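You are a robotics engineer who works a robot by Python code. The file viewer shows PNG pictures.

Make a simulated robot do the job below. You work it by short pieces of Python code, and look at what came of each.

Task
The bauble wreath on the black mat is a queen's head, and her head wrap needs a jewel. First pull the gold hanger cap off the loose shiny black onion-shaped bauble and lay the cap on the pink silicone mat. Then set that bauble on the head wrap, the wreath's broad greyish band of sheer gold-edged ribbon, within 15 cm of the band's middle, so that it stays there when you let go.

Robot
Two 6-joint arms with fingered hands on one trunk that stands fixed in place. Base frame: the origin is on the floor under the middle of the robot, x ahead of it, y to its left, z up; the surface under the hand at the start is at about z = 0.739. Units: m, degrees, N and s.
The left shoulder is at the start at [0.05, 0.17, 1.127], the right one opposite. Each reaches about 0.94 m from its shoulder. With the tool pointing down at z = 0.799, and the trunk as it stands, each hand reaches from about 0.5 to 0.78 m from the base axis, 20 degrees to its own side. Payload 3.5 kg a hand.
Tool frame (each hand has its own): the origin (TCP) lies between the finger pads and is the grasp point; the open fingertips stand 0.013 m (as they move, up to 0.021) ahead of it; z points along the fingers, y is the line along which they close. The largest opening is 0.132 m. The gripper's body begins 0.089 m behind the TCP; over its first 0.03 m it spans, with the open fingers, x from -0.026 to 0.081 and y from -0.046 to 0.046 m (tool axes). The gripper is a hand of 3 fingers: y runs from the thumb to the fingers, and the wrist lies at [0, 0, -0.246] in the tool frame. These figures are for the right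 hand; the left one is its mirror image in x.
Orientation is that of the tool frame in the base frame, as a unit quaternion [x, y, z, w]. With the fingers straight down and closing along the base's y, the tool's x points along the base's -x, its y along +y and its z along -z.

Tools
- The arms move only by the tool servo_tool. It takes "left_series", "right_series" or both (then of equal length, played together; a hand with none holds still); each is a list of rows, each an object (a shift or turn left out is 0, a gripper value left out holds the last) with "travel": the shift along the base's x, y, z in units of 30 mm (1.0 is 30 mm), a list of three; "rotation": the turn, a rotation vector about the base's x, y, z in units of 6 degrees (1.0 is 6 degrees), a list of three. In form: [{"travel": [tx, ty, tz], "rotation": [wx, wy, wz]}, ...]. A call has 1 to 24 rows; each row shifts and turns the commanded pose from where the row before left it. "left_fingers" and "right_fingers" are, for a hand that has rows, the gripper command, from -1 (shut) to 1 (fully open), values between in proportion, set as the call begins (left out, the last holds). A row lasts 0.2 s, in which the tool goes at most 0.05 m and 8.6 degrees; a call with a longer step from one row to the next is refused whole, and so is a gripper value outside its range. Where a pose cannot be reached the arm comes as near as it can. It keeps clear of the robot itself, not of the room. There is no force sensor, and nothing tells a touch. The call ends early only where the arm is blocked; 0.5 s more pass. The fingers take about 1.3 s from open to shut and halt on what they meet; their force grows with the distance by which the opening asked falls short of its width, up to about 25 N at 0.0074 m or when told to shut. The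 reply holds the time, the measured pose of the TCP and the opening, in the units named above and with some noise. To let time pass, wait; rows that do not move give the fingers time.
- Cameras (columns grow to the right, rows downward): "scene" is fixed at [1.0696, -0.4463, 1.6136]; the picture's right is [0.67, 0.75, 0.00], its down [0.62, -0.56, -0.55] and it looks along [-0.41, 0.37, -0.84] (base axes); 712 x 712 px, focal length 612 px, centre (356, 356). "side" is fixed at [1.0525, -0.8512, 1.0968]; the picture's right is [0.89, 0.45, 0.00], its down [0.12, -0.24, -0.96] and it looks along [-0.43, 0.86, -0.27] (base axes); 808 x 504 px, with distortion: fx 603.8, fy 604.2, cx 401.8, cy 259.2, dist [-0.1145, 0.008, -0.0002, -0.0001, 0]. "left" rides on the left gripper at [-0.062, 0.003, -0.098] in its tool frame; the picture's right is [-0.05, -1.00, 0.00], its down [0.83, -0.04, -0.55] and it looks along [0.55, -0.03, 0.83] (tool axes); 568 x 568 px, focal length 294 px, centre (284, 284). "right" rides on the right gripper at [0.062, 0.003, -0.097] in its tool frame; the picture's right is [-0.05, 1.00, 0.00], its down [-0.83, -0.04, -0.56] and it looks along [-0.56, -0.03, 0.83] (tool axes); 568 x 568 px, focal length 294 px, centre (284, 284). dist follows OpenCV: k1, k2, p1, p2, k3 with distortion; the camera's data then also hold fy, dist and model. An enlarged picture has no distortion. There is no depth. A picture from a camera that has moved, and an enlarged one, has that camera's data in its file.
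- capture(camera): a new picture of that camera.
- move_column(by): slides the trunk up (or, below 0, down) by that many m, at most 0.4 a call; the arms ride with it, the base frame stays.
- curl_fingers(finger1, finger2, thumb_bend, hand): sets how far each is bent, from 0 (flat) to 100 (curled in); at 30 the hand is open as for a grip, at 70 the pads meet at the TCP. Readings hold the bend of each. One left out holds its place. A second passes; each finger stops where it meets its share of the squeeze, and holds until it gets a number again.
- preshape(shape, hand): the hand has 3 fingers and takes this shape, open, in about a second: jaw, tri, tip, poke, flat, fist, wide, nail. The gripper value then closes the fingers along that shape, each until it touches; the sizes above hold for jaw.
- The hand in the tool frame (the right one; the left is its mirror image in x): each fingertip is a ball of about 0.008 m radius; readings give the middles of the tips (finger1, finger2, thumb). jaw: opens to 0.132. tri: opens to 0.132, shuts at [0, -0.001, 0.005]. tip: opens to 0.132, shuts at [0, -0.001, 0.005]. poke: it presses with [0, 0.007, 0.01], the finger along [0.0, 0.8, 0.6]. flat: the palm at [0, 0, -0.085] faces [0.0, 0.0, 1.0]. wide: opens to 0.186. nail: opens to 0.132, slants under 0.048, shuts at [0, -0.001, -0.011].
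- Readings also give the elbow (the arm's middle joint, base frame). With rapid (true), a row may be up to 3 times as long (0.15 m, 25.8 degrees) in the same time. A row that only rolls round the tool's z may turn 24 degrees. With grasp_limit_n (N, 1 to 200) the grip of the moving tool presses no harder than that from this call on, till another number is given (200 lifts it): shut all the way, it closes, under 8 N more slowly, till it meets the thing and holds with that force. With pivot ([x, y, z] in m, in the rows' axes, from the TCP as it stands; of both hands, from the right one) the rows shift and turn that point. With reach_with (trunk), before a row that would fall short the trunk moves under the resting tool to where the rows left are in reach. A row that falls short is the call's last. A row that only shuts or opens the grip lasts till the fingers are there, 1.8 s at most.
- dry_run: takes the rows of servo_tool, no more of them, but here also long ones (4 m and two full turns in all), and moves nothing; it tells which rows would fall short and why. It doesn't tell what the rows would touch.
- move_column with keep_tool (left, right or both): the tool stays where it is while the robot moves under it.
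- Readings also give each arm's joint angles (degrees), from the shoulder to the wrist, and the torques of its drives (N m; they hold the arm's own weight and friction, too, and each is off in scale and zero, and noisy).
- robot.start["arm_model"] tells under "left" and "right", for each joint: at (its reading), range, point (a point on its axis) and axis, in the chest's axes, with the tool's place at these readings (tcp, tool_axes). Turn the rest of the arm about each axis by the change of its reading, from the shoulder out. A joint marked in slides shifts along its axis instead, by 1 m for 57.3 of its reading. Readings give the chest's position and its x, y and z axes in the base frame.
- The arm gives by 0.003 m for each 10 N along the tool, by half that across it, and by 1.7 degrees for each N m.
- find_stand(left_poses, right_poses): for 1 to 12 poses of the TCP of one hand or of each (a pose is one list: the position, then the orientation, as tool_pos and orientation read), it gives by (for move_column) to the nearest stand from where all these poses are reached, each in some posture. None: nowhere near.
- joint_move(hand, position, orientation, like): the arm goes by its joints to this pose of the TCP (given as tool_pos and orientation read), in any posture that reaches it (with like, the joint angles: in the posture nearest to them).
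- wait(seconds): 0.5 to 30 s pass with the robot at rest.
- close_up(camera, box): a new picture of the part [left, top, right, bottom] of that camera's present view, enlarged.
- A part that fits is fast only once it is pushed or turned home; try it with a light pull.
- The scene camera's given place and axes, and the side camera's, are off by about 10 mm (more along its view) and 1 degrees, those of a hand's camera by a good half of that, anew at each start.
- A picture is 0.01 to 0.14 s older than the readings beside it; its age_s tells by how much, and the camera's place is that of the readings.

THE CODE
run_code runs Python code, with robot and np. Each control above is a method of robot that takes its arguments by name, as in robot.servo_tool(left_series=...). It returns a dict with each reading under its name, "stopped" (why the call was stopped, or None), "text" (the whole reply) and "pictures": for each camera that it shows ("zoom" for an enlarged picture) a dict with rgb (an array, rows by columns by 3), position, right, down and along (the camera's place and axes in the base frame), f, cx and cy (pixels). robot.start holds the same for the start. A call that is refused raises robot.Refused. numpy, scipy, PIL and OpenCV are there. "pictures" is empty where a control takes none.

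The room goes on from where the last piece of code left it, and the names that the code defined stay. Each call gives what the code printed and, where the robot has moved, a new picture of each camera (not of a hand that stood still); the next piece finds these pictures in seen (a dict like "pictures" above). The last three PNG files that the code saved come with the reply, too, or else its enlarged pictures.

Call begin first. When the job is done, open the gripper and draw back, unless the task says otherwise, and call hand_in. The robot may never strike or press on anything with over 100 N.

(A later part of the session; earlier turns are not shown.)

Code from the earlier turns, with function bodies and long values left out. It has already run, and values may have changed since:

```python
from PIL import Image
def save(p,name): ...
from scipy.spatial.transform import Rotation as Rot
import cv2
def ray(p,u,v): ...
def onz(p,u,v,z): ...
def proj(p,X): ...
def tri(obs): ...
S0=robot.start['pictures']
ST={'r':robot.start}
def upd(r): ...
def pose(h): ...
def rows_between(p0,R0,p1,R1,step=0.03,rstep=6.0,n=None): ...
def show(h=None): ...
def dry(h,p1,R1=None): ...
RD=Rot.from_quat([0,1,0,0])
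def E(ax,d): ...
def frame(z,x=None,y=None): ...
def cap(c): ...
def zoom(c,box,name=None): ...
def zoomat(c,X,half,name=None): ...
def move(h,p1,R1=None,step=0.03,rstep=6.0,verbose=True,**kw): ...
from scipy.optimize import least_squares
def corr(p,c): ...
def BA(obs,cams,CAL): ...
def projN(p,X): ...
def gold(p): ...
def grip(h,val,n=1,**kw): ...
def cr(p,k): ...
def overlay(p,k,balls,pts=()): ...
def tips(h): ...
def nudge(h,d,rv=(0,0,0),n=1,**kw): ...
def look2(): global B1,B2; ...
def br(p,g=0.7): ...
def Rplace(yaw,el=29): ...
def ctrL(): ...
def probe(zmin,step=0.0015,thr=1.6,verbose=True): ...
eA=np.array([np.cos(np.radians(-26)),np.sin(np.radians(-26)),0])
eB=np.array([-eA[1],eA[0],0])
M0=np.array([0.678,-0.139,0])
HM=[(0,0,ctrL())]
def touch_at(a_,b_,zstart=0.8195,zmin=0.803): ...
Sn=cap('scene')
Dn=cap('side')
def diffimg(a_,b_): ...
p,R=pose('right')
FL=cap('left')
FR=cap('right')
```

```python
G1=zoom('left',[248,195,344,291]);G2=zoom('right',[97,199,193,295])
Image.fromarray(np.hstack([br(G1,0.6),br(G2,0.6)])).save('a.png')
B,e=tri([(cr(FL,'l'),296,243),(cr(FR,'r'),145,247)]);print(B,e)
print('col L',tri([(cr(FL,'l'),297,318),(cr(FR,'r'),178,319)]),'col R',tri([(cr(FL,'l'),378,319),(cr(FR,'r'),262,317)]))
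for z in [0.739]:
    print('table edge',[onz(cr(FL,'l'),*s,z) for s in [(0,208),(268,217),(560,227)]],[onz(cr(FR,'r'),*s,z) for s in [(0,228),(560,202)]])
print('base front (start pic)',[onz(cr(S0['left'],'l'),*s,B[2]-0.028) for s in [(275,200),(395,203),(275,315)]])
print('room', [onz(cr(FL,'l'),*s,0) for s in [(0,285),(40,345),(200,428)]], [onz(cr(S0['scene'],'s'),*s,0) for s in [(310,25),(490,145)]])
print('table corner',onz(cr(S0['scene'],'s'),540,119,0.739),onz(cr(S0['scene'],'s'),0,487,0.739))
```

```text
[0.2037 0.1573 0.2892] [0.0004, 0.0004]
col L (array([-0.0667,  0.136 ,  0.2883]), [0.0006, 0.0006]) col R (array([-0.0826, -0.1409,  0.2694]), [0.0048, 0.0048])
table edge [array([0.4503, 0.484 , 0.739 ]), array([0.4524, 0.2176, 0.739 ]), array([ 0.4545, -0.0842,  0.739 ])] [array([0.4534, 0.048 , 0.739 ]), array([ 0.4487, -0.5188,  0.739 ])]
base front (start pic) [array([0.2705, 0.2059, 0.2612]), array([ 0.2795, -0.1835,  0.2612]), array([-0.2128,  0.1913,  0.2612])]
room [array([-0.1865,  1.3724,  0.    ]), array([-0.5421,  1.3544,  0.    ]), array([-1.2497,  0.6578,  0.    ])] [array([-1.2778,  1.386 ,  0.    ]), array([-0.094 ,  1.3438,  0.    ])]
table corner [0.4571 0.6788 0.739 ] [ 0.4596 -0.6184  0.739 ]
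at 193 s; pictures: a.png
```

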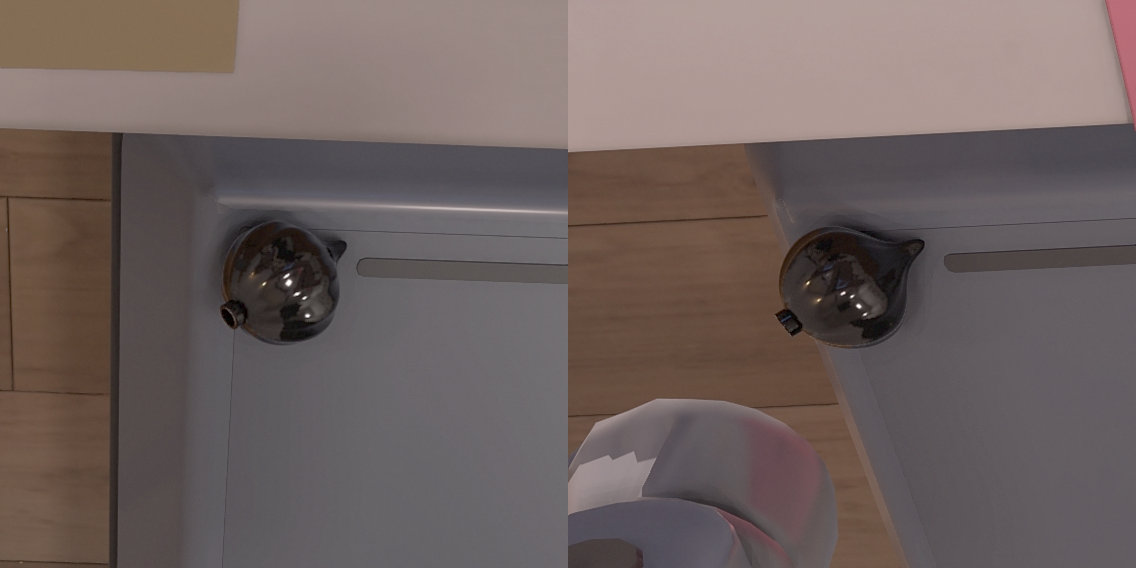

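```python
nk,e=tri([(cr(G1,'l'),234,315),(cr(G2,'r'),216,325)]);print('neck',nk,e)
tp,e=tri([(cr(G1,'l'),343,246),(cr(G2,'r'),353,244)]);print('tip',tp,e)
B,e=tri([(cr(G1,'l'),281,283),(cr(G2,'r'),275,287)]);print('ctr',B,e,(tp-nk)/np.linalg.norm(tp-nk))
print('LED',tri([(cr(S0['scene'],'s'),248,74),(cr(S0['left'],'l'),318,426),(S0['side'],231,157)]))
for x in [0.17,0.2]:
    for nm,uv in [('bottomfront',(318,405)),('topfront',(318,447))]:
        o,dd=ray(cr(S0['left'],'l'),*uv);print(nm,o+dd*(x-o[0])/dd[0])
def zdir(az,el): return np.array([np.cos(np.radians(el))*np.cos(np.radians(az)),np.cos(np.radians(el))*np.sin(np.radians(az)),-np.sin(np.radians(el))])
import time
t0=time.time()
for h in ['left','right']:
  for az in [180,225,135]:
    for el in [25,35,50,70]:
        z=zdir(az,el)
        out=[]
        for sgn in (1,-1):
            R=frame(z,x=[0,0,sgn])
            r=robot.find_stand(**{h+'_poses':[list(map(float,np.r_[B,R.as_quat()]))]})
            out.append(r['text'].replace('\n',' | ')[:110])
        print(h,az,el,out)
print(time.time()-t0)
```

```text
neck [0.1986 0.1807 0.3152] [0.0015, 0.0015]
tip [0.2132 0.1292 0.2675] [0.0012, 0.0012]
ctr [0.2057 0.159  0.2942] [0.0012, 0.0012] [ 0.2032 -0.7183 -0.6654]
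LED (array([0.1624, 0.1158, 0.9582]), [0.0041, 0.0035, 0.0041])
bottomfront [0.17   0.1168 0.9264]
topfront [0.17   0.1228 0.9906]
bottomfront [0.2    0.122  0.9464]
topfront [0.2    0.1276 1.0059]
left 180 25 ['by: -0.4', 'by: -0.4']
left 180 35 ['by: -0.3', 'by: -0.3']
left 180 50 ['by: -0.3', 'by: -0.3']
left 180 70 ['by: None', 'by: None']
left 225 25 ['by: -0.3', 'by: -0.3']
left 225 35 ['by: -0.3', 'by: -0.3']
left 225 50 ['by: -0.3', 'by: -0.3']
left 225 70 ['by: None', 'by: None']
left 135 25 ['by: -0.3', 'by: -0.3']
left 135 35 ['by: -0.3', 'by: -0.3']
left 135 50 ['by: -0.3', 'by: -0.3']
left 135 70 ['by: None', 'by: None']
right 180 25 ['by: -0.4', 'by: -0.4']
right 180 35 ['by: -0.5', 'by: -0.5']
right 180 50 ['by: -0.4', 'by: -0.4']
right 180 70 ['by: -0.3', 'by: -0.3']
right 225 25 ['by: None', 'by: None']
right 225 35 ['by: None', 'by: None']
right 225 50 ['by: -0.5', 'by: -0.5']
right 225 70 ['by: -0.3', 'by: -0.3']
right 135 25 ['by: -0.3', 'by: -0.3']
right 135 35 ['by: -0.3', 'by: -0.3']
right 135 50 ['by: -0.2', 'by: -0.2']
right 135 70 ['by: -0.2', 'by: -0.2']
5.545757532119751
at 193 s; pictures: scene, side
```

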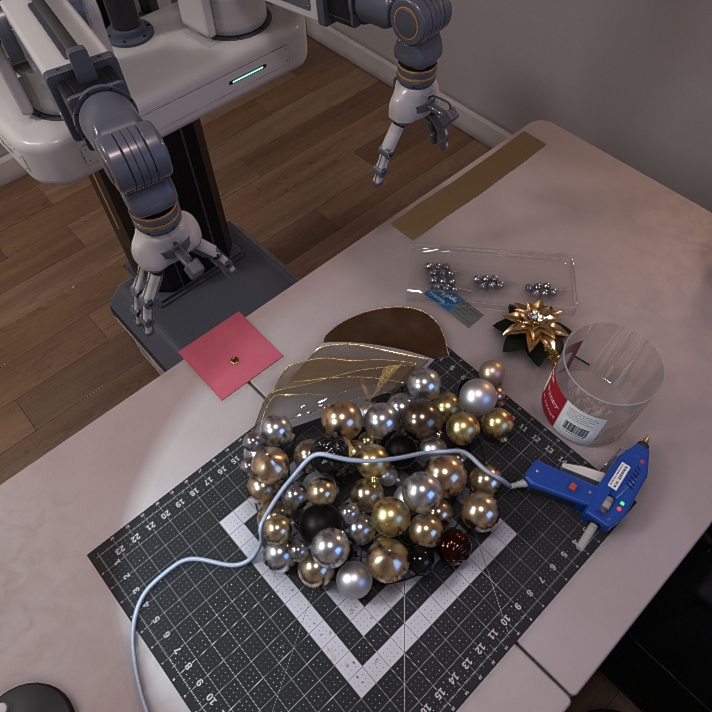

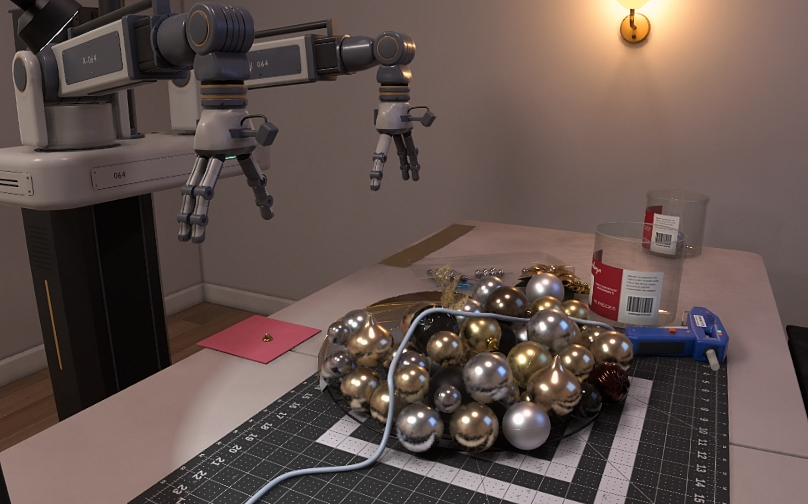

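```python
AM=robot.start['arm_model']
def fk(h,q,zs=1.1273,full=False):
    m=AM[h];T=np.eye(4);pts=[]
    for i in range(7):
        dq=q[i]-m['at'][i];axs=np.array(m['axis'][i]);pt=np.array(m['point'][i]);Ti=np.eye(4)
        pts.append((T@np.r_[pt,1])[:3])
        if m['slides'][i]: Ti[:3,3]=axs*dq/57.3
        elif np.linalg.norm(axs)>0:
            Rm=Rot.from_rotvec(axs/np.linalg.norm(axs)*np.radians(dq)).as_matrix();Ti[:3,:3]=Rm;Ti[:3,3]=pt-Rm@pt
        T=T@Ti
    off=np.array([0.001,0,zs])
    p=(T@np.r_[m['tcp'],1])[:3]+off;R=Rot.from_matrix(T[:3,:3]@np.array(m['tool_axes']).T)
    return (p,R,[x+off for x in pts]) if full else (p,R)
def ik(h,p,R,zs,q0):
    idx=[0,1,3,4,5,6]
    def f(x):
        q=np.zeros(7);q[idx]=x;pp,RR=fk(h,q,zs);return np.r_[(pp-p)*10,(RR*R.inv()).as_rotvec()]
    s=least_squares(f,np.array(q0,float)[idx]);q=np.zeros(7);q[idx]=s.x;return np.round(q,1),round(float(np.linalg.norm(s.fun)),4)
for h in ['left','right']:
    p,R=fk(h,ST['r'][h+'_joint angles']);print(p-pose(h)[0],np.degrees((R*pose(h)[1].inv()).magnitude()))
def dryq(h,qs,zs=1.1273):
    p0,R0=pose(h);rows=[]
    for q in qs:
        p1,R1=fk(h,q,zs);rows+=rows_between(p0,R0,p1,R1,n=1);p0,R0=p1,R1
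    return robot.dry_run(**{h+'_series':rows})['text'].split('\n')[0]
qc=ST['r']['left_joint angles']
for j1 in [0,20,45,70]:
    qs=[[j1,95,0,2,0,-95,86]]+[[j1,j2,0,2,0,-85,86] for j2 in [80,70,65,60,55,50,45,40]]
    print(j1,dryq('left',qs))
```

```text
[0.0014 0.0009 0.0023] 0.23580267250502268
[-0.0005  0.0002  0.0022] 0.2019282692884941
0 every row is in reach
20 every row is in reach
45 every row is in reach
70 left hand would fall short: row 1, 2, 3, 4, 5, 6, 7, 8, 9 (row 1: joint 3 at its end (1 is at the shoulder); short by 0.433 m and 58.0 degrees; another posture of the arm reaches the last pose; with reach_with the robot looks for a place from which the rows are in reach)
at 193 s; pictures: scene, side
```

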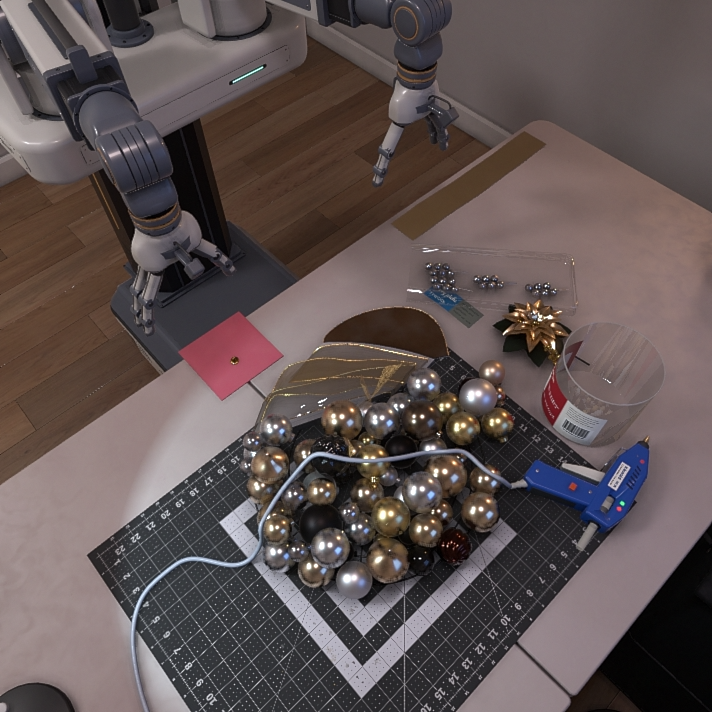

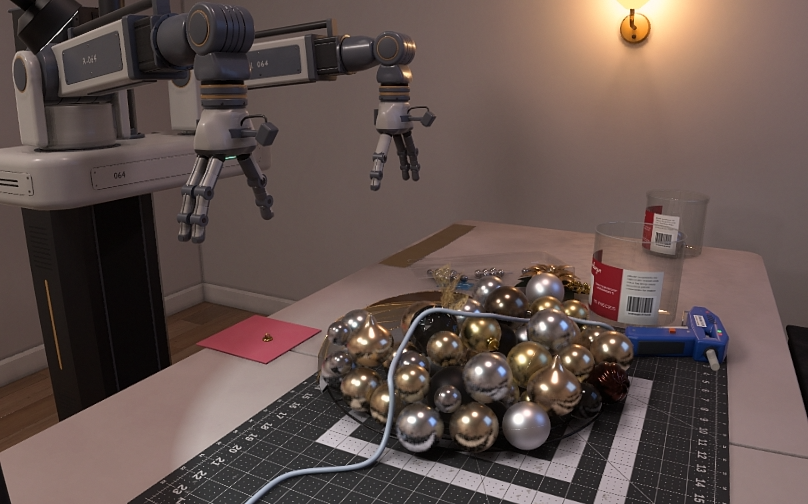

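```python
def zs_now(): return ST['r']['chest position'][2]
def moveq(h,q1,step=0.035,rstep=7.0,go=True):
    q0=np.array(ST['r'][h+'_joint angles'],float);q1=np.array(q1,float);zs=zs_now()
    for n in range(1,200):
        Ps=[fk(h,q0+(q1-q0)*i/n,zs) for i in range(n+1)]
        if all(np.linalg.norm(Ps[i+1][0]-Ps[i][0])<=step and np.degrees((Ps[i+1][1]*Ps[i][1].inv()).magnitude())<=rstep for i in range(n)): break
    rows=[]
    for i in range(n): rows+=rows_between(*Ps[i],*Ps[i+1],n=1)
    for i in range(0,n,24):
        t=robot.dry_run(**{h+'_series':rows[i:i+24]})['text']
        if 'every row is in reach' not in t: print(t); raise RuntimeError('dry run')
        if not go: print('dry ok');return
        r=upd(robot.servo_tool(**{h+'_series':rows[i:i+24]}))
        if r['stopped']: print('STOPPED',r['stopped'],r['text']);raise RuntimeError('stopped')
    show(h)
    return r
moveq('right',[60,95,0,1.6,0,-95,-90])
moveq('left',[50,95,0,1.5,0,-95,-90])
moveq('left',[50,65,0,1.0,0,-100,-90])
print(zs_now())
```

```text
right pos [0.2749, -0.5583, 0.9186] q [0.499, 0.867, -0.001, 0.0] open 0.132 j [59.9, 95.0, 0.0, 1.6, -0.1, -94.9, -90.1] tq [-1.57, 10.22, -0.07, 3.21, 0.02, 0.12, -0.03]
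left pos [0.3374, 0.511, 0.9193] q [0.906, 0.423, 0.001, 0.003] open 0.1317 j [50.3, 95.0, 0.0, 1.6, 0.4, -95.0, -90.1] tq [-0.7, 12.13, 0.18, 3.81, 0.01, 0.06, 0.03]
left pos [0.2147, 0.3628, 0.7392] q [0.866, 0.401, -0.272, 0.123] open 0.1317 j [49.6, 64.8, 0.0, 0.9, -0.2, -99.5, -89.8] tq [-0.86, 11.32, 0.09, -13.2, -0.05, -0.36, 0.05]
1.1264
at 204 s; pictures: scene, right, left, side
```

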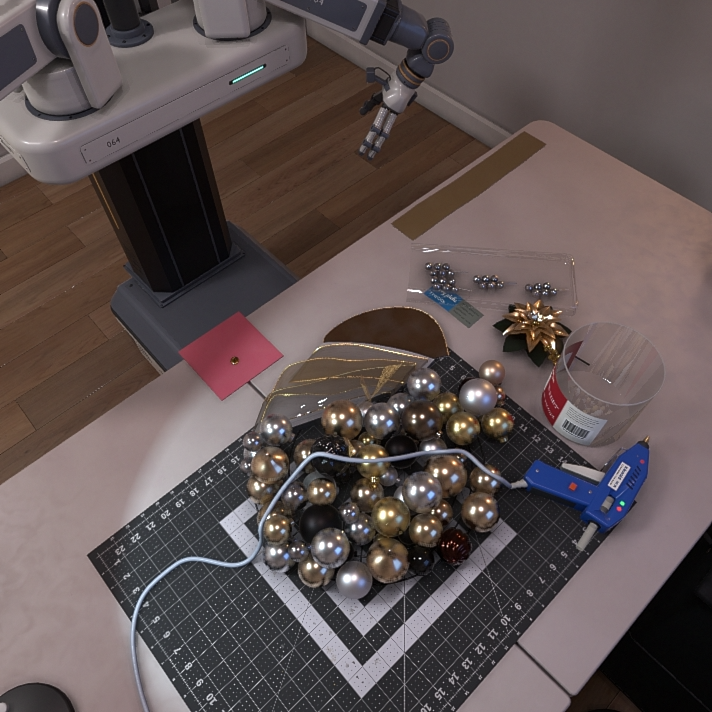

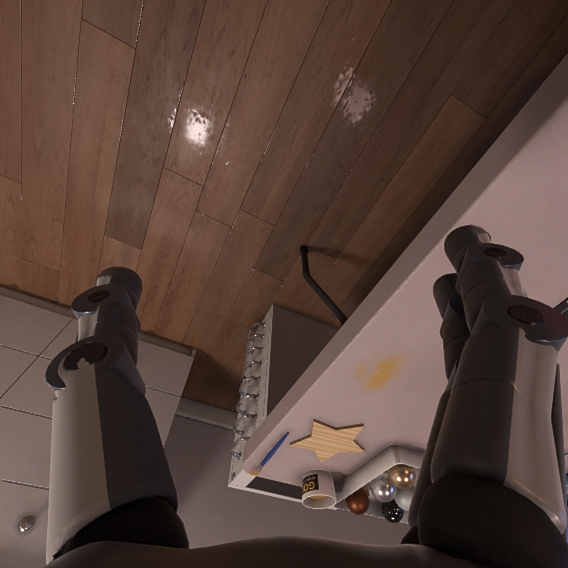

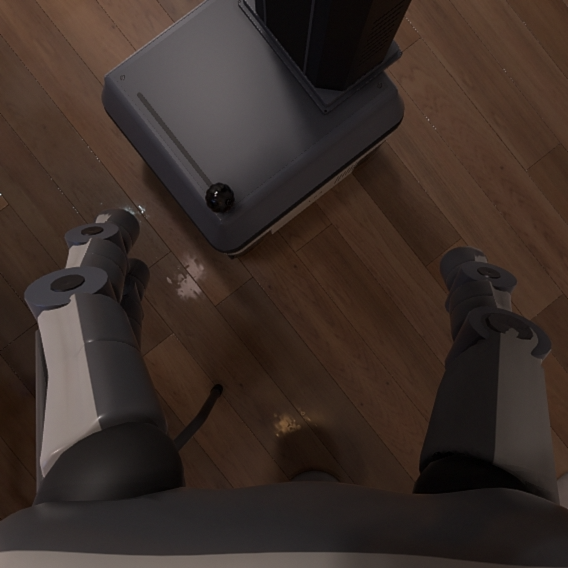

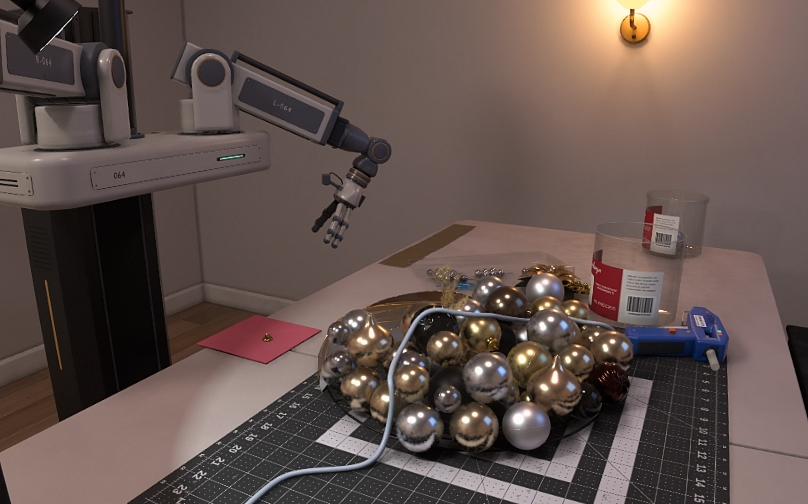

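```python
U1=zoom('left',[171,149,267,245])
moveq('right',[60,95,0,1.6,0,-95,140],rstep=8)
r=upd(robot.move_column(by=-0.15));print(r['stopped'],zs_now())
r=upd(robot.move_column(by=-0.15));print(r['stopped'],zs_now())
show()
Image.fromarray(np.hstack([br(cap('left'),0.55),br(cap('right'),0.55)])).save('a.png')
```

```text
right pos [0.2734, -0.5557, 0.9179] q [-0.573, 0.819, 0.002, -0.003] open 0.132 j [59.8, 95.0, 0.0, 1.6, -0.2, -95.1, 140.2] tq [-1.04, 10.44, -0.22, 3.33, 0.06, -0.01, -0.05]
None 0.9766
None 0.8255
left pos [0.2155, 0.3635, 0.4405] q [0.866, 0.402, -0.272, 0.123] open 0.1317 j [49.5, 65.1, 0.0, 0.9, -0.1, -99.8, -89.7] tq [-0.25, 9.95, 0.31, -12.83, -0.05, -0.25, 0.0]
right pos [0.2747, -0.555, 0.6203] q [-0.575, 0.818, 0.001, -0.001] open 0.132 j [59.7, 95.2, 0.0, 1.6, -0.2, -95.3, 140.1] tq [-1.19, 9.44, -0.1, 3.31, 0.02, 0.16, -0.04]
at 215 s; pictures: scene, right, left, side, a.png
```

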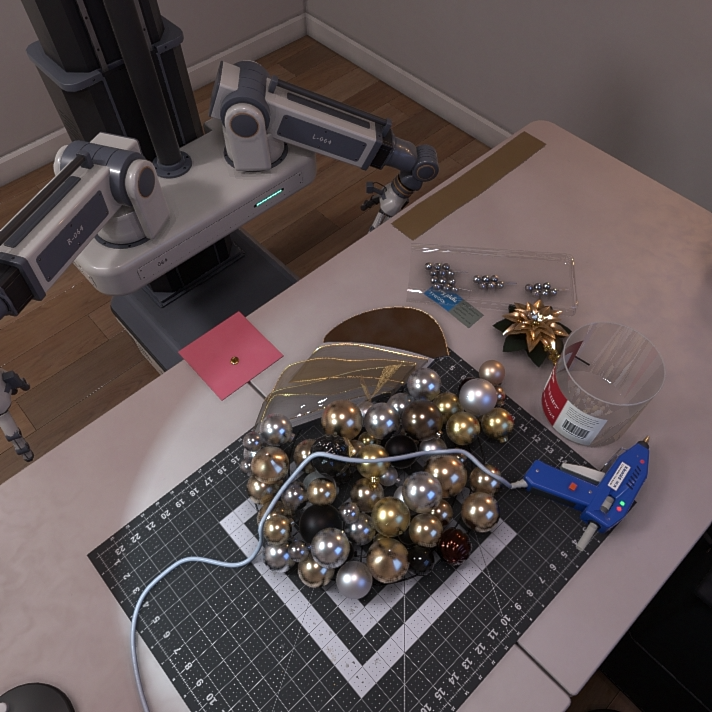

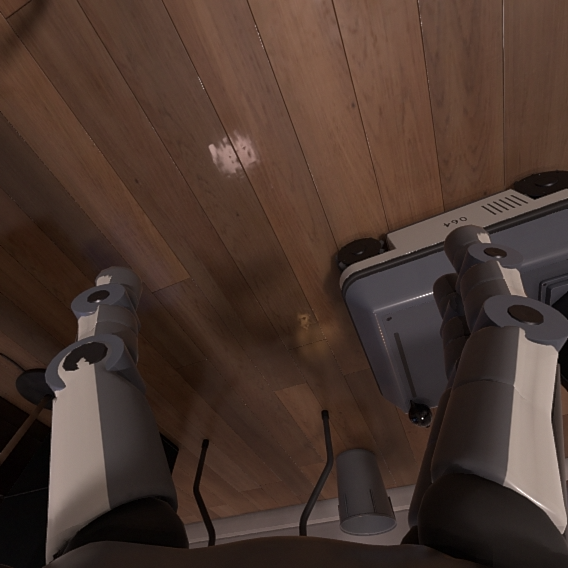

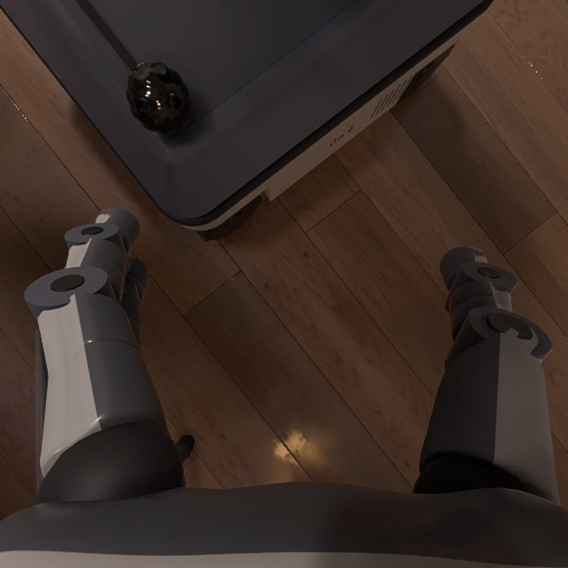

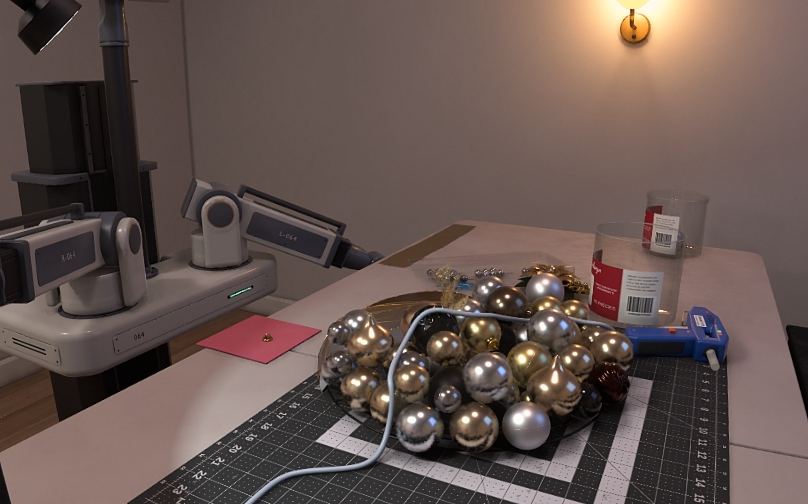

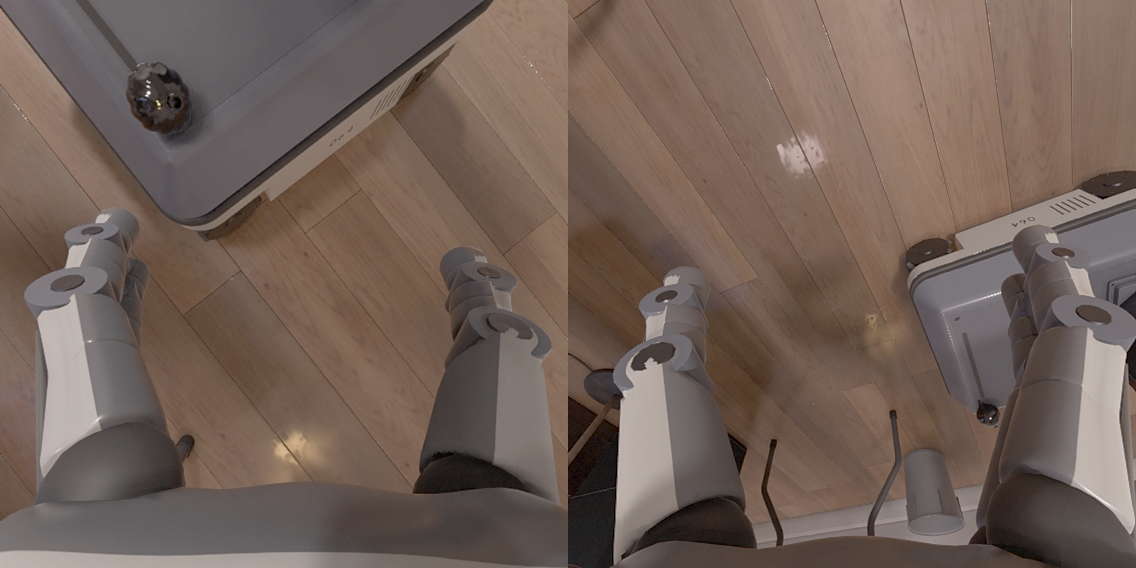

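```python
U2=zoom('left',[108,48,208,148]);U3=zoom('right',[372,366,468,462])
Image.fromarray(np.hstack([br(U1,0.5),br(U2,0.5),br(U3,0.5)])).save('a.png')
print('leg',onz(cr(cap('right'),'r'),325,412,0))
a_ax=(tp-nk)/np.linalg.norm(tp-nk)
for az,el,roll in [(180,35,0),(165,35,8),(155,35,10),(155,32,10),(160,38,10),(150,30,10)]:
    R=frame(zdir(az,el),x=[0,0,-1])
    for s in (1,-1):
        R2=R*E('z',s*roll)
        if R2.apply([0,1,0])[2]>=0: break
    print(az,el,roll,'lat',round(np.degrees(np.arcsin(R2.apply([0,1,0])@a_ax))),[list(ik('left',B,R2,zs,[0,55,0,1,0,-100,-90])[0]) for zs in (0.68,0.71)])
```

```text
leg [0.5445 0.5086 0.    ]
180 35 0 lat 46 [[np.float64(-1.8), np.float64(55.5), np.float64(0.0), np.float64(0.8), np.float64(1.6), np.float64(-110.5), np.float64(-88.4)], [np.float64(-1.8), np.float64(52.4), np.float64(0.0), np.float64(1.8), np.float64(1.5), np.float64(-107.4), np.float64(-88.5)]]
165 35 8 lat 32 [[np.float64(-10.2), np.float64(55.4), np.float64(0.0), np.float64(0.7), np.float64(-4.1), np.float64(-110.3), np.float64(-102.2)], [np.float64(-10.2), np.float64(52.3), np.float64(0.0), np.float64(1.7), np.float64(-4.1), np.float64(-107.2), np.float64(-101.9)]]
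155 35 10 lat 24 [[np.float64(-15.9), np.float64(55.1), np.float64(0.0), np.float64(0.5), np.float64(-7.9), np.float64(-109.6), np.float64(-107.9)], [np.float64(-15.9), np.float64(51.9), np.float64(0.0), np.float64(1.5), np.float64(-7.8), np.float64(-106.5), np.float64(-107.5)]]
155 32 10 lat 24 [[np.float64(-16.1), np.float64(54.5), np.float64(0.0), np.float64(1.2), np.float64(-8.1), np.float64(-112.0), np.float64(-107.8)], [np.float64(-16.1), np.float64(51.4), np.float64(0.0), np.float64(2.2), np.float64(-8.0), np.float64(-109.0), np.float64(-107.4)]]
160 38 10 lat 27 [[np.float64(-12.9), np.float64(55.8), np.float64(0.0), np.float64(-0.1), np.float64(-5.8), np.float64(-107.6), np.float64(-106.1)], [np.float64(-12.9), np.float64(52.6), np.float64(0.0), np.float64(0.9), np.float64(-5.7), np.float64(-104.4), np.float64(-105.8)]]
150 30 10 lat 21 [[np.float64(-19.1), np.float64(53.8), np.float64(0.0), np.float64(1.5), np.float64(-10.2), np.float64(-113.0), np.float64(-109.6)], [np.float64(-19.1), np.float64(50.8), np.float64(0.0), np.float64(2.6), np.float64(-10.0), np.float64(-110.1), np.float64(-109.0)]]
at 215 s; pictures: a.png
```

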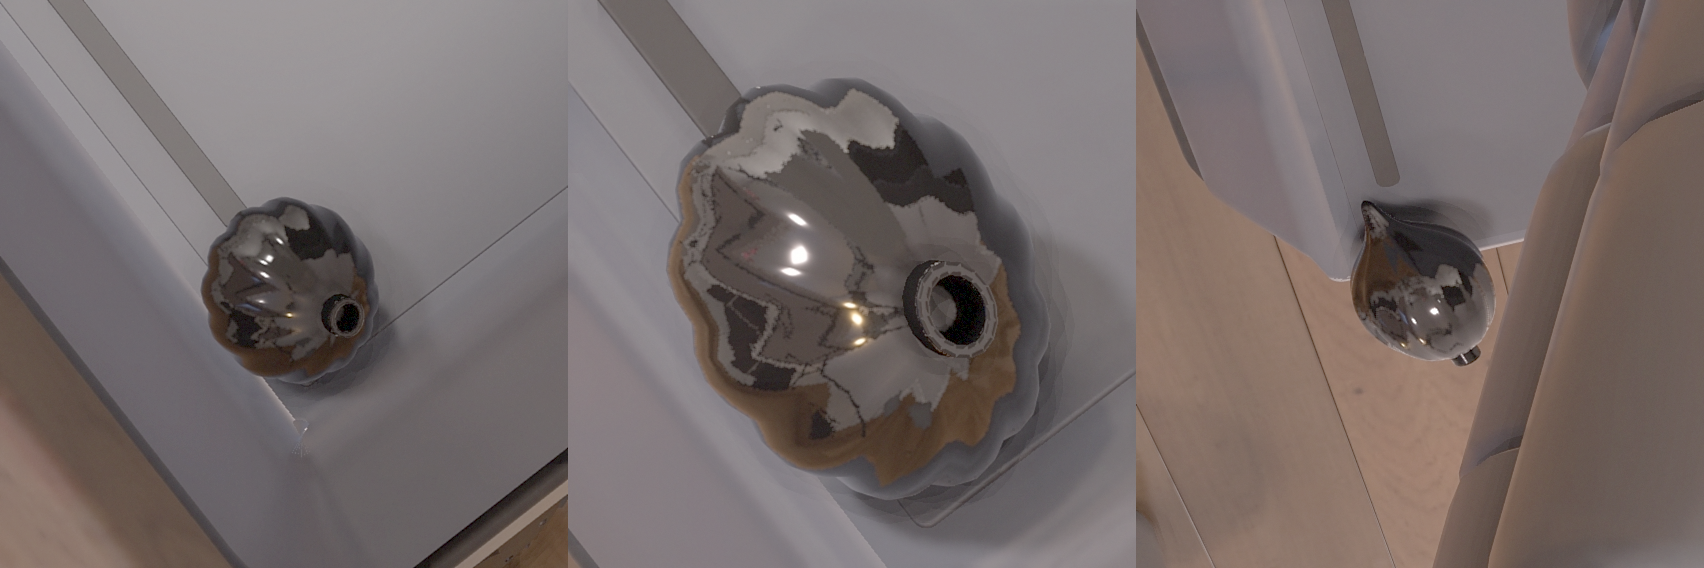

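```python
nk,e=tri([(cr(G1,'l'),234,315),(cr(G2,'r'),216,325),(cr(U1,'l'),346,318),(cr(U2,'l'),388,311),(cr(U3,'r'),333,360)]);print('neck',nk,e)
tp,e=tri([(cr(G1,'l'),343,246),(cr(G2,'r'),353,244),(cr(U3,'r'),232,205)]);print('tip',tp,e)
B,e=tri([(cr(G1,'l'),281,283),(cr(G2,'r'),275,287),(cr(U1,'l'),291,290),(cr(U2,'l'),291,289),(cr(U3,'r'),287,289)]);print('ctr',B,e,(tp-nk)/np.linalg.norm(tp-nk))
r=upd(robot.move_column(by=-0.07));print(r['stopped'],zs_now())
moveq('left',[20,62,0,1.0,0,-106,-95],step=0.02,rstep=4)
moveq('left',[-15,60,0,1.0,-8,-109,-107],step=0.02,rstep=4)
zoomat('side',[0.15,0.15,zs_now()-0.1],90,'a.png')
zoomat('scene',[0.15,0.15,zs_now()-0.1],90,'b.png');
```

```text
neck [0.1957 0.1849 0.3092] [0.0046, 0.0018, 0.0017, 0.0027, 0.0022]
tip [0.2135 0.1291 0.2673] [0.0009, 0.0015, 0.0007]
ctr [0.2037 0.1611 0.2897] [0.0026, 0.0014, 0.0011, 0.001, 0.0008] [ 0.2467 -0.7754 -0.5812]
None 0.7574
left pos [0.2521, 0.2441, 0.3743] q [0.918, 0.122, -0.367, 0.081] open 0.1317 j [20.1, 62.0, 0.0, 1.1, 0.0, -106.1, -94.9] tq [0.68, 10.5, 0.06, -14.75, 0.1, -0.31, 0.0]
left pos [0.245, 0.1506, 0.3775] q [0.87, -0.257, -0.417, -0.062] open 0.1317 j [-15.2, 59.8, 0.0, 1.0, -7.9, -109.0, -107.0] tq [0.68, 10.31, 0.03, -15.85, -0.08, -0.37, 0.01]
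at 222 s; pictures: scene, right, left, side, a.png, b.png
```

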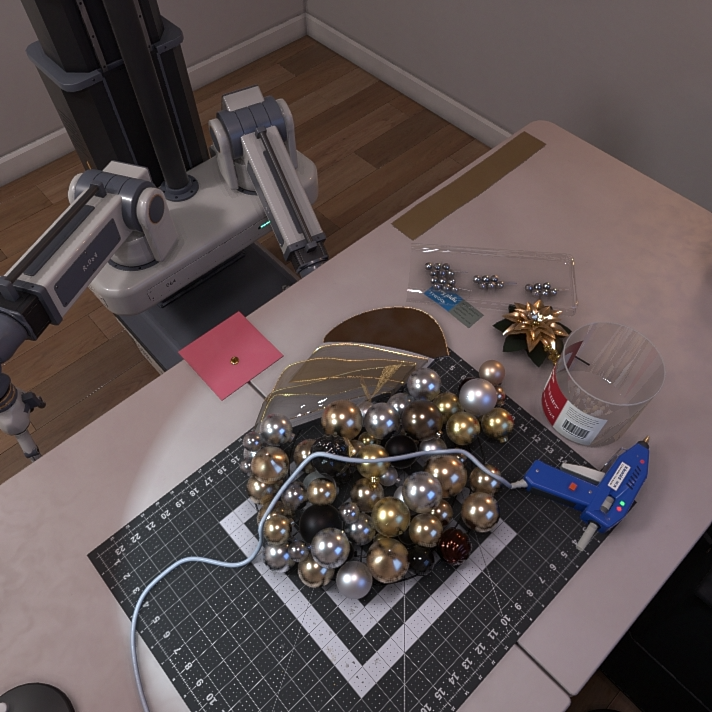

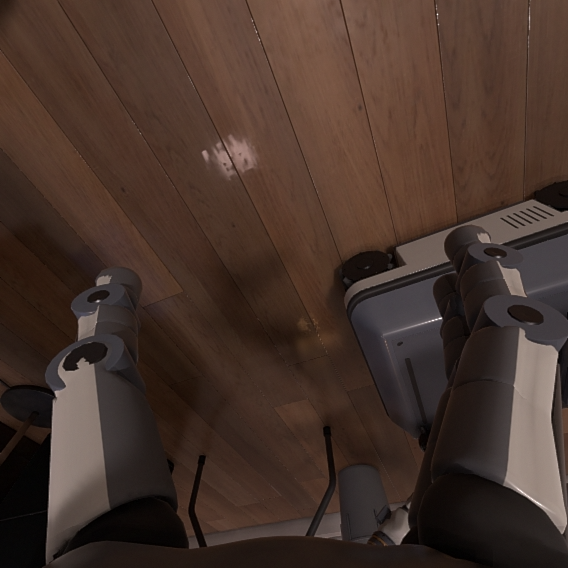

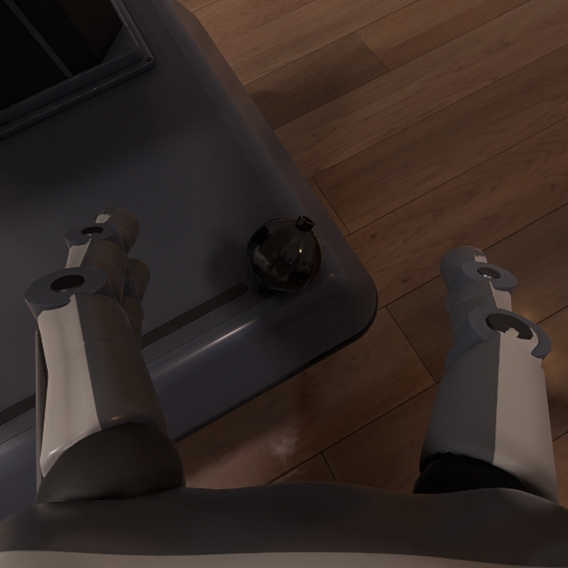

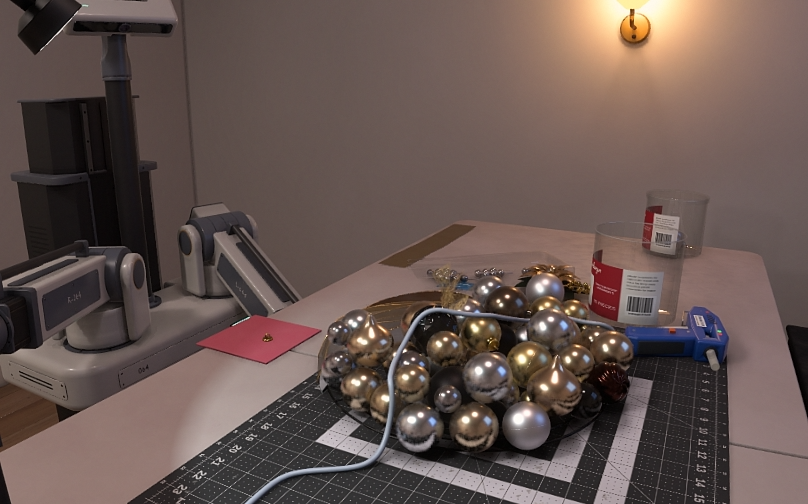

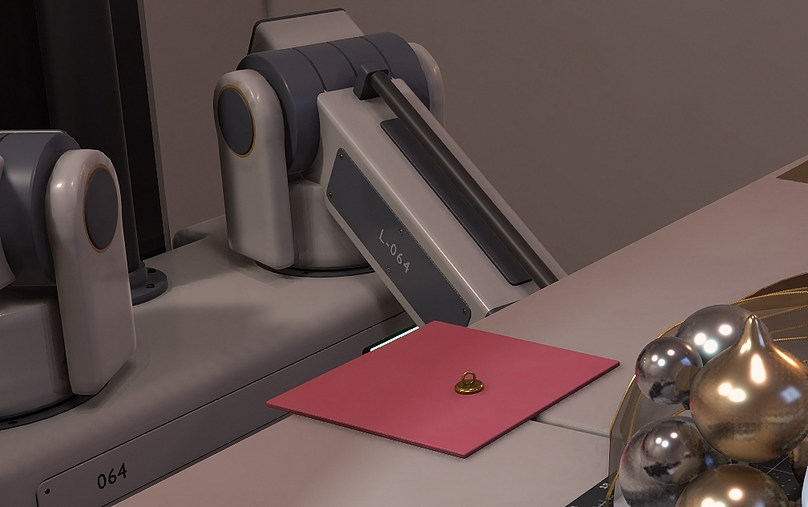

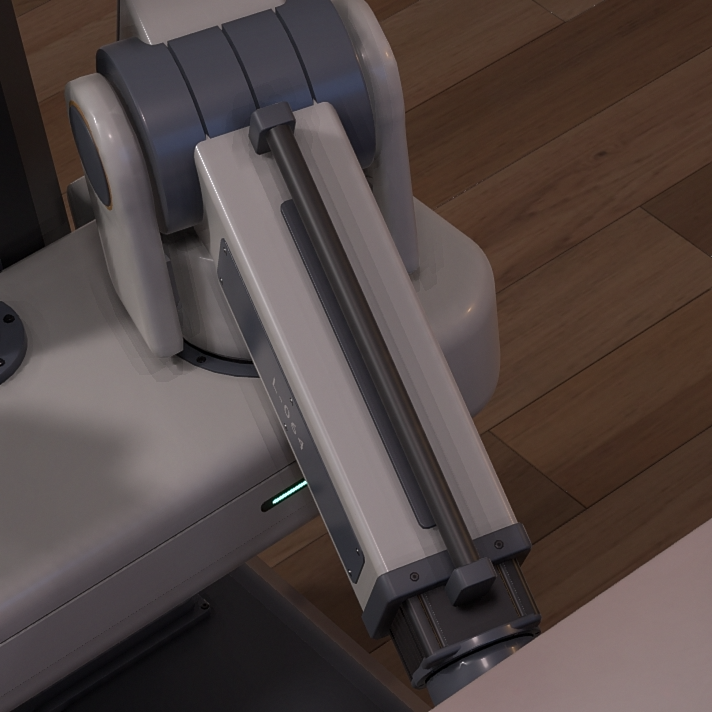

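```python
U4=zoom('left',[224,195,344,315])
def camR(q,zs):
    p,R=fk('right',q,zs);return p+R.apply([0.062,0.003,-0.097]),R.apply([-0.56,-0.03,0.83]),p,R
def f(x):
    c,al,p,R=camR([48,80,0,1,x[0],x[1],x[2]],0.70);dv=(B-c)/np.linalg.norm(B-c)
    return np.r_[dv-(al*0.95+R.apply([0.83,0,0.56])*0.2),(x[1]+95)*0.003]
s=least_squares(f,[50,-95,90]);print(s.x,s.fun,camR([48,80,0,1,*s.x],0.70)[:3],fk('right',[48,80,0,1,*s.x],0.757,full=True)[2][5])
moveq('right',[48,80,0,1,*s.x],step=0.025,rstep=6)
RB=frame(zdir(155,34),x=[0,0,-1]);RB=RB*E('z',10) if (RB*E('z',10)).apply([0,1,0])[2]>0 else RB*E('z',-10)
print(RB.as_matrix())
r=upd(robot.move_column(by=-0.035));print(r['stopped'],zs_now());show('left')
U5=zoomat('left',B,70);U6=zoomat('right',B,60)
Image.fromarray(np.hstack([br(U4,0.5),br(U5,0.5),br(U6,0.5)])).save('a.png')
```

```text
[  37.9793 -119.0262   84.955 ] [-0.0154  0.0251 -0.002  -0.0721] (array([ 0.3867, -0.3931,  0.505 ]), array([-0.4349,  0.8777, -0.2095]), array([ 0.3384, -0.292 ,  0.4786])) [ 0.3382 -0.49    0.6821]
right hand would fall short: row 14, 15, 16 (row 14: joint 5 at its end (1 is at the shoulder); short by 0.005 m and 2.0 degrees; the last pose is in reach with the trunk moved by 0.05 m; with reach_with the robot looks for a place from which the rows are in reach)
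right fingertips at the last pose, as now bent (base frame): [[0.305, -0.327, 0.477], [0.286, -0.318, 0.488], [0.383, -0.253, 0.581]]
Traceback (most recent call last):
  File "code45", line 9, in <module>
    moveq('right',[48,80,0,1,*s.x],step=0.025,rstep=6)
    ~~~~~^^^^^^^^^^^^^^^^^^^^^^^^^^^^^^^^^^^^^^^^^^^^^
  File "code41", line 12, in moveq
    if 'every row is in reach' not in t: print(t); raise RuntimeError('dry run')
                                                   ^^^^^^^^^^^^^^^^^^^^^^^^^^^^^
RuntimeError: dry run
at 222 s; pictures: scene, side, 441_zoom.png
```

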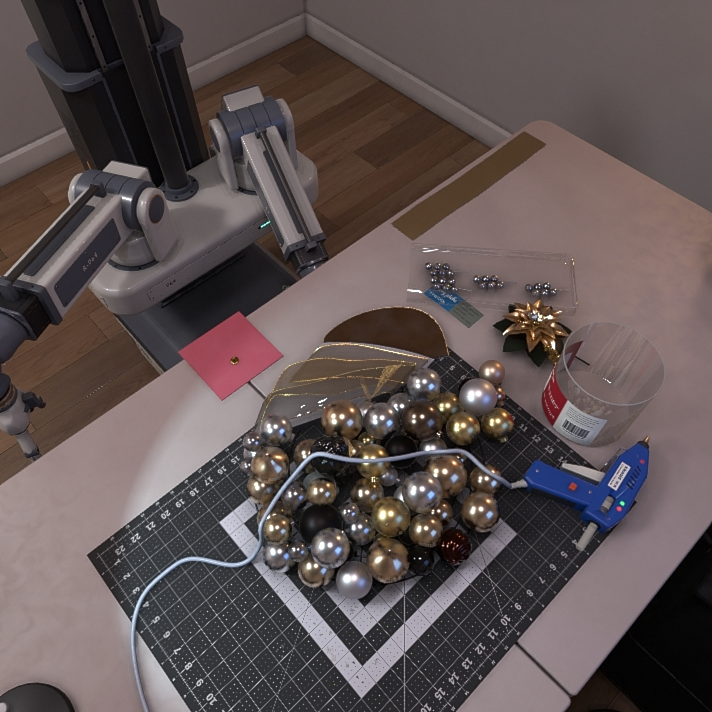

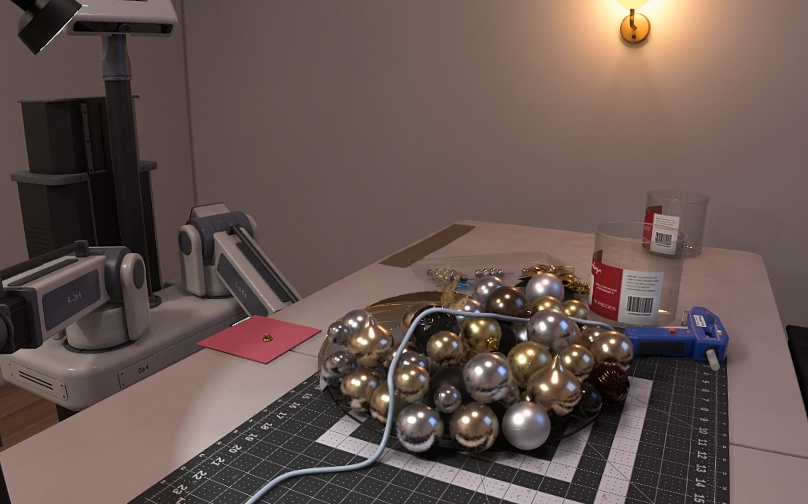

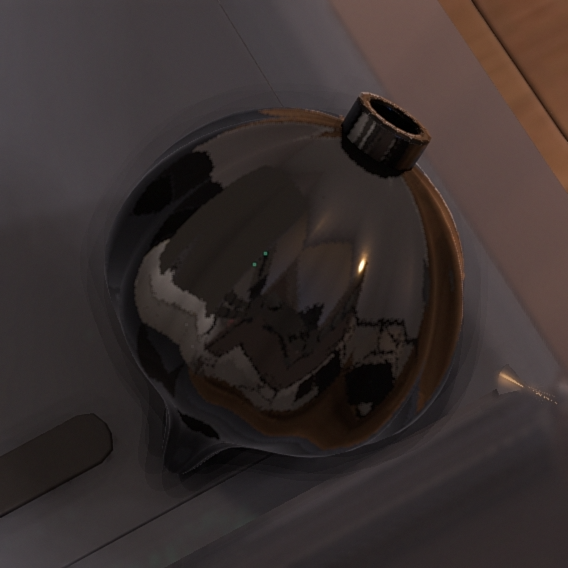

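```python
moveq('right',[52,78,0,1,38,-109,88],step=0.025,rstep=6)
RB=frame(zdir(155,34),x=[0,0,-1]);RB=RB*E('z',10) if (RB*E('z',10)).apply([0,1,0])[2]>0 else RB*E('z',-10)
print(RB.as_matrix())
r=upd(robot.move_column(by=-0.035));print(r['stopped'],zs_now());show('left')
U5=zoomat('left',B,70);U6=zoomat('right',B,60)
Image.fromarray(np.hstack([br(U5,0.5),br(U6,0.5)])).save('a.png')
```

```text
right pos [0.3546, -0.3264, 0.5021] q [0.832, -0.369, -0.077, -0.407] open 0.132 j [52.3, 77.7, 0.0, 1.0, 38.2, -108.8, 88.0] tq [-1.0, 9.17, -0.04, -4.88, 0.67, -0.47, -0.08]
[[ 0.4257 -0.5042 -0.7514]
 [-0.3901 -0.8515  0.3504]
 [-0.8164  0.144  -0.5592]]
None 0.7205
left pos [0.2443, 0.1504, 0.344] q [0.871, -0.256, -0.416, -0.06] open 0.1317 j [-15.0, 60.1, 0.0, 0.9, -7.8, -109.2, -107.0] tq [-0.08, 9.07, 0.07, -16.06, -0.18, -0.41, 0.06]
at 226 s; pictures: scene, right, left, side, a.png
```

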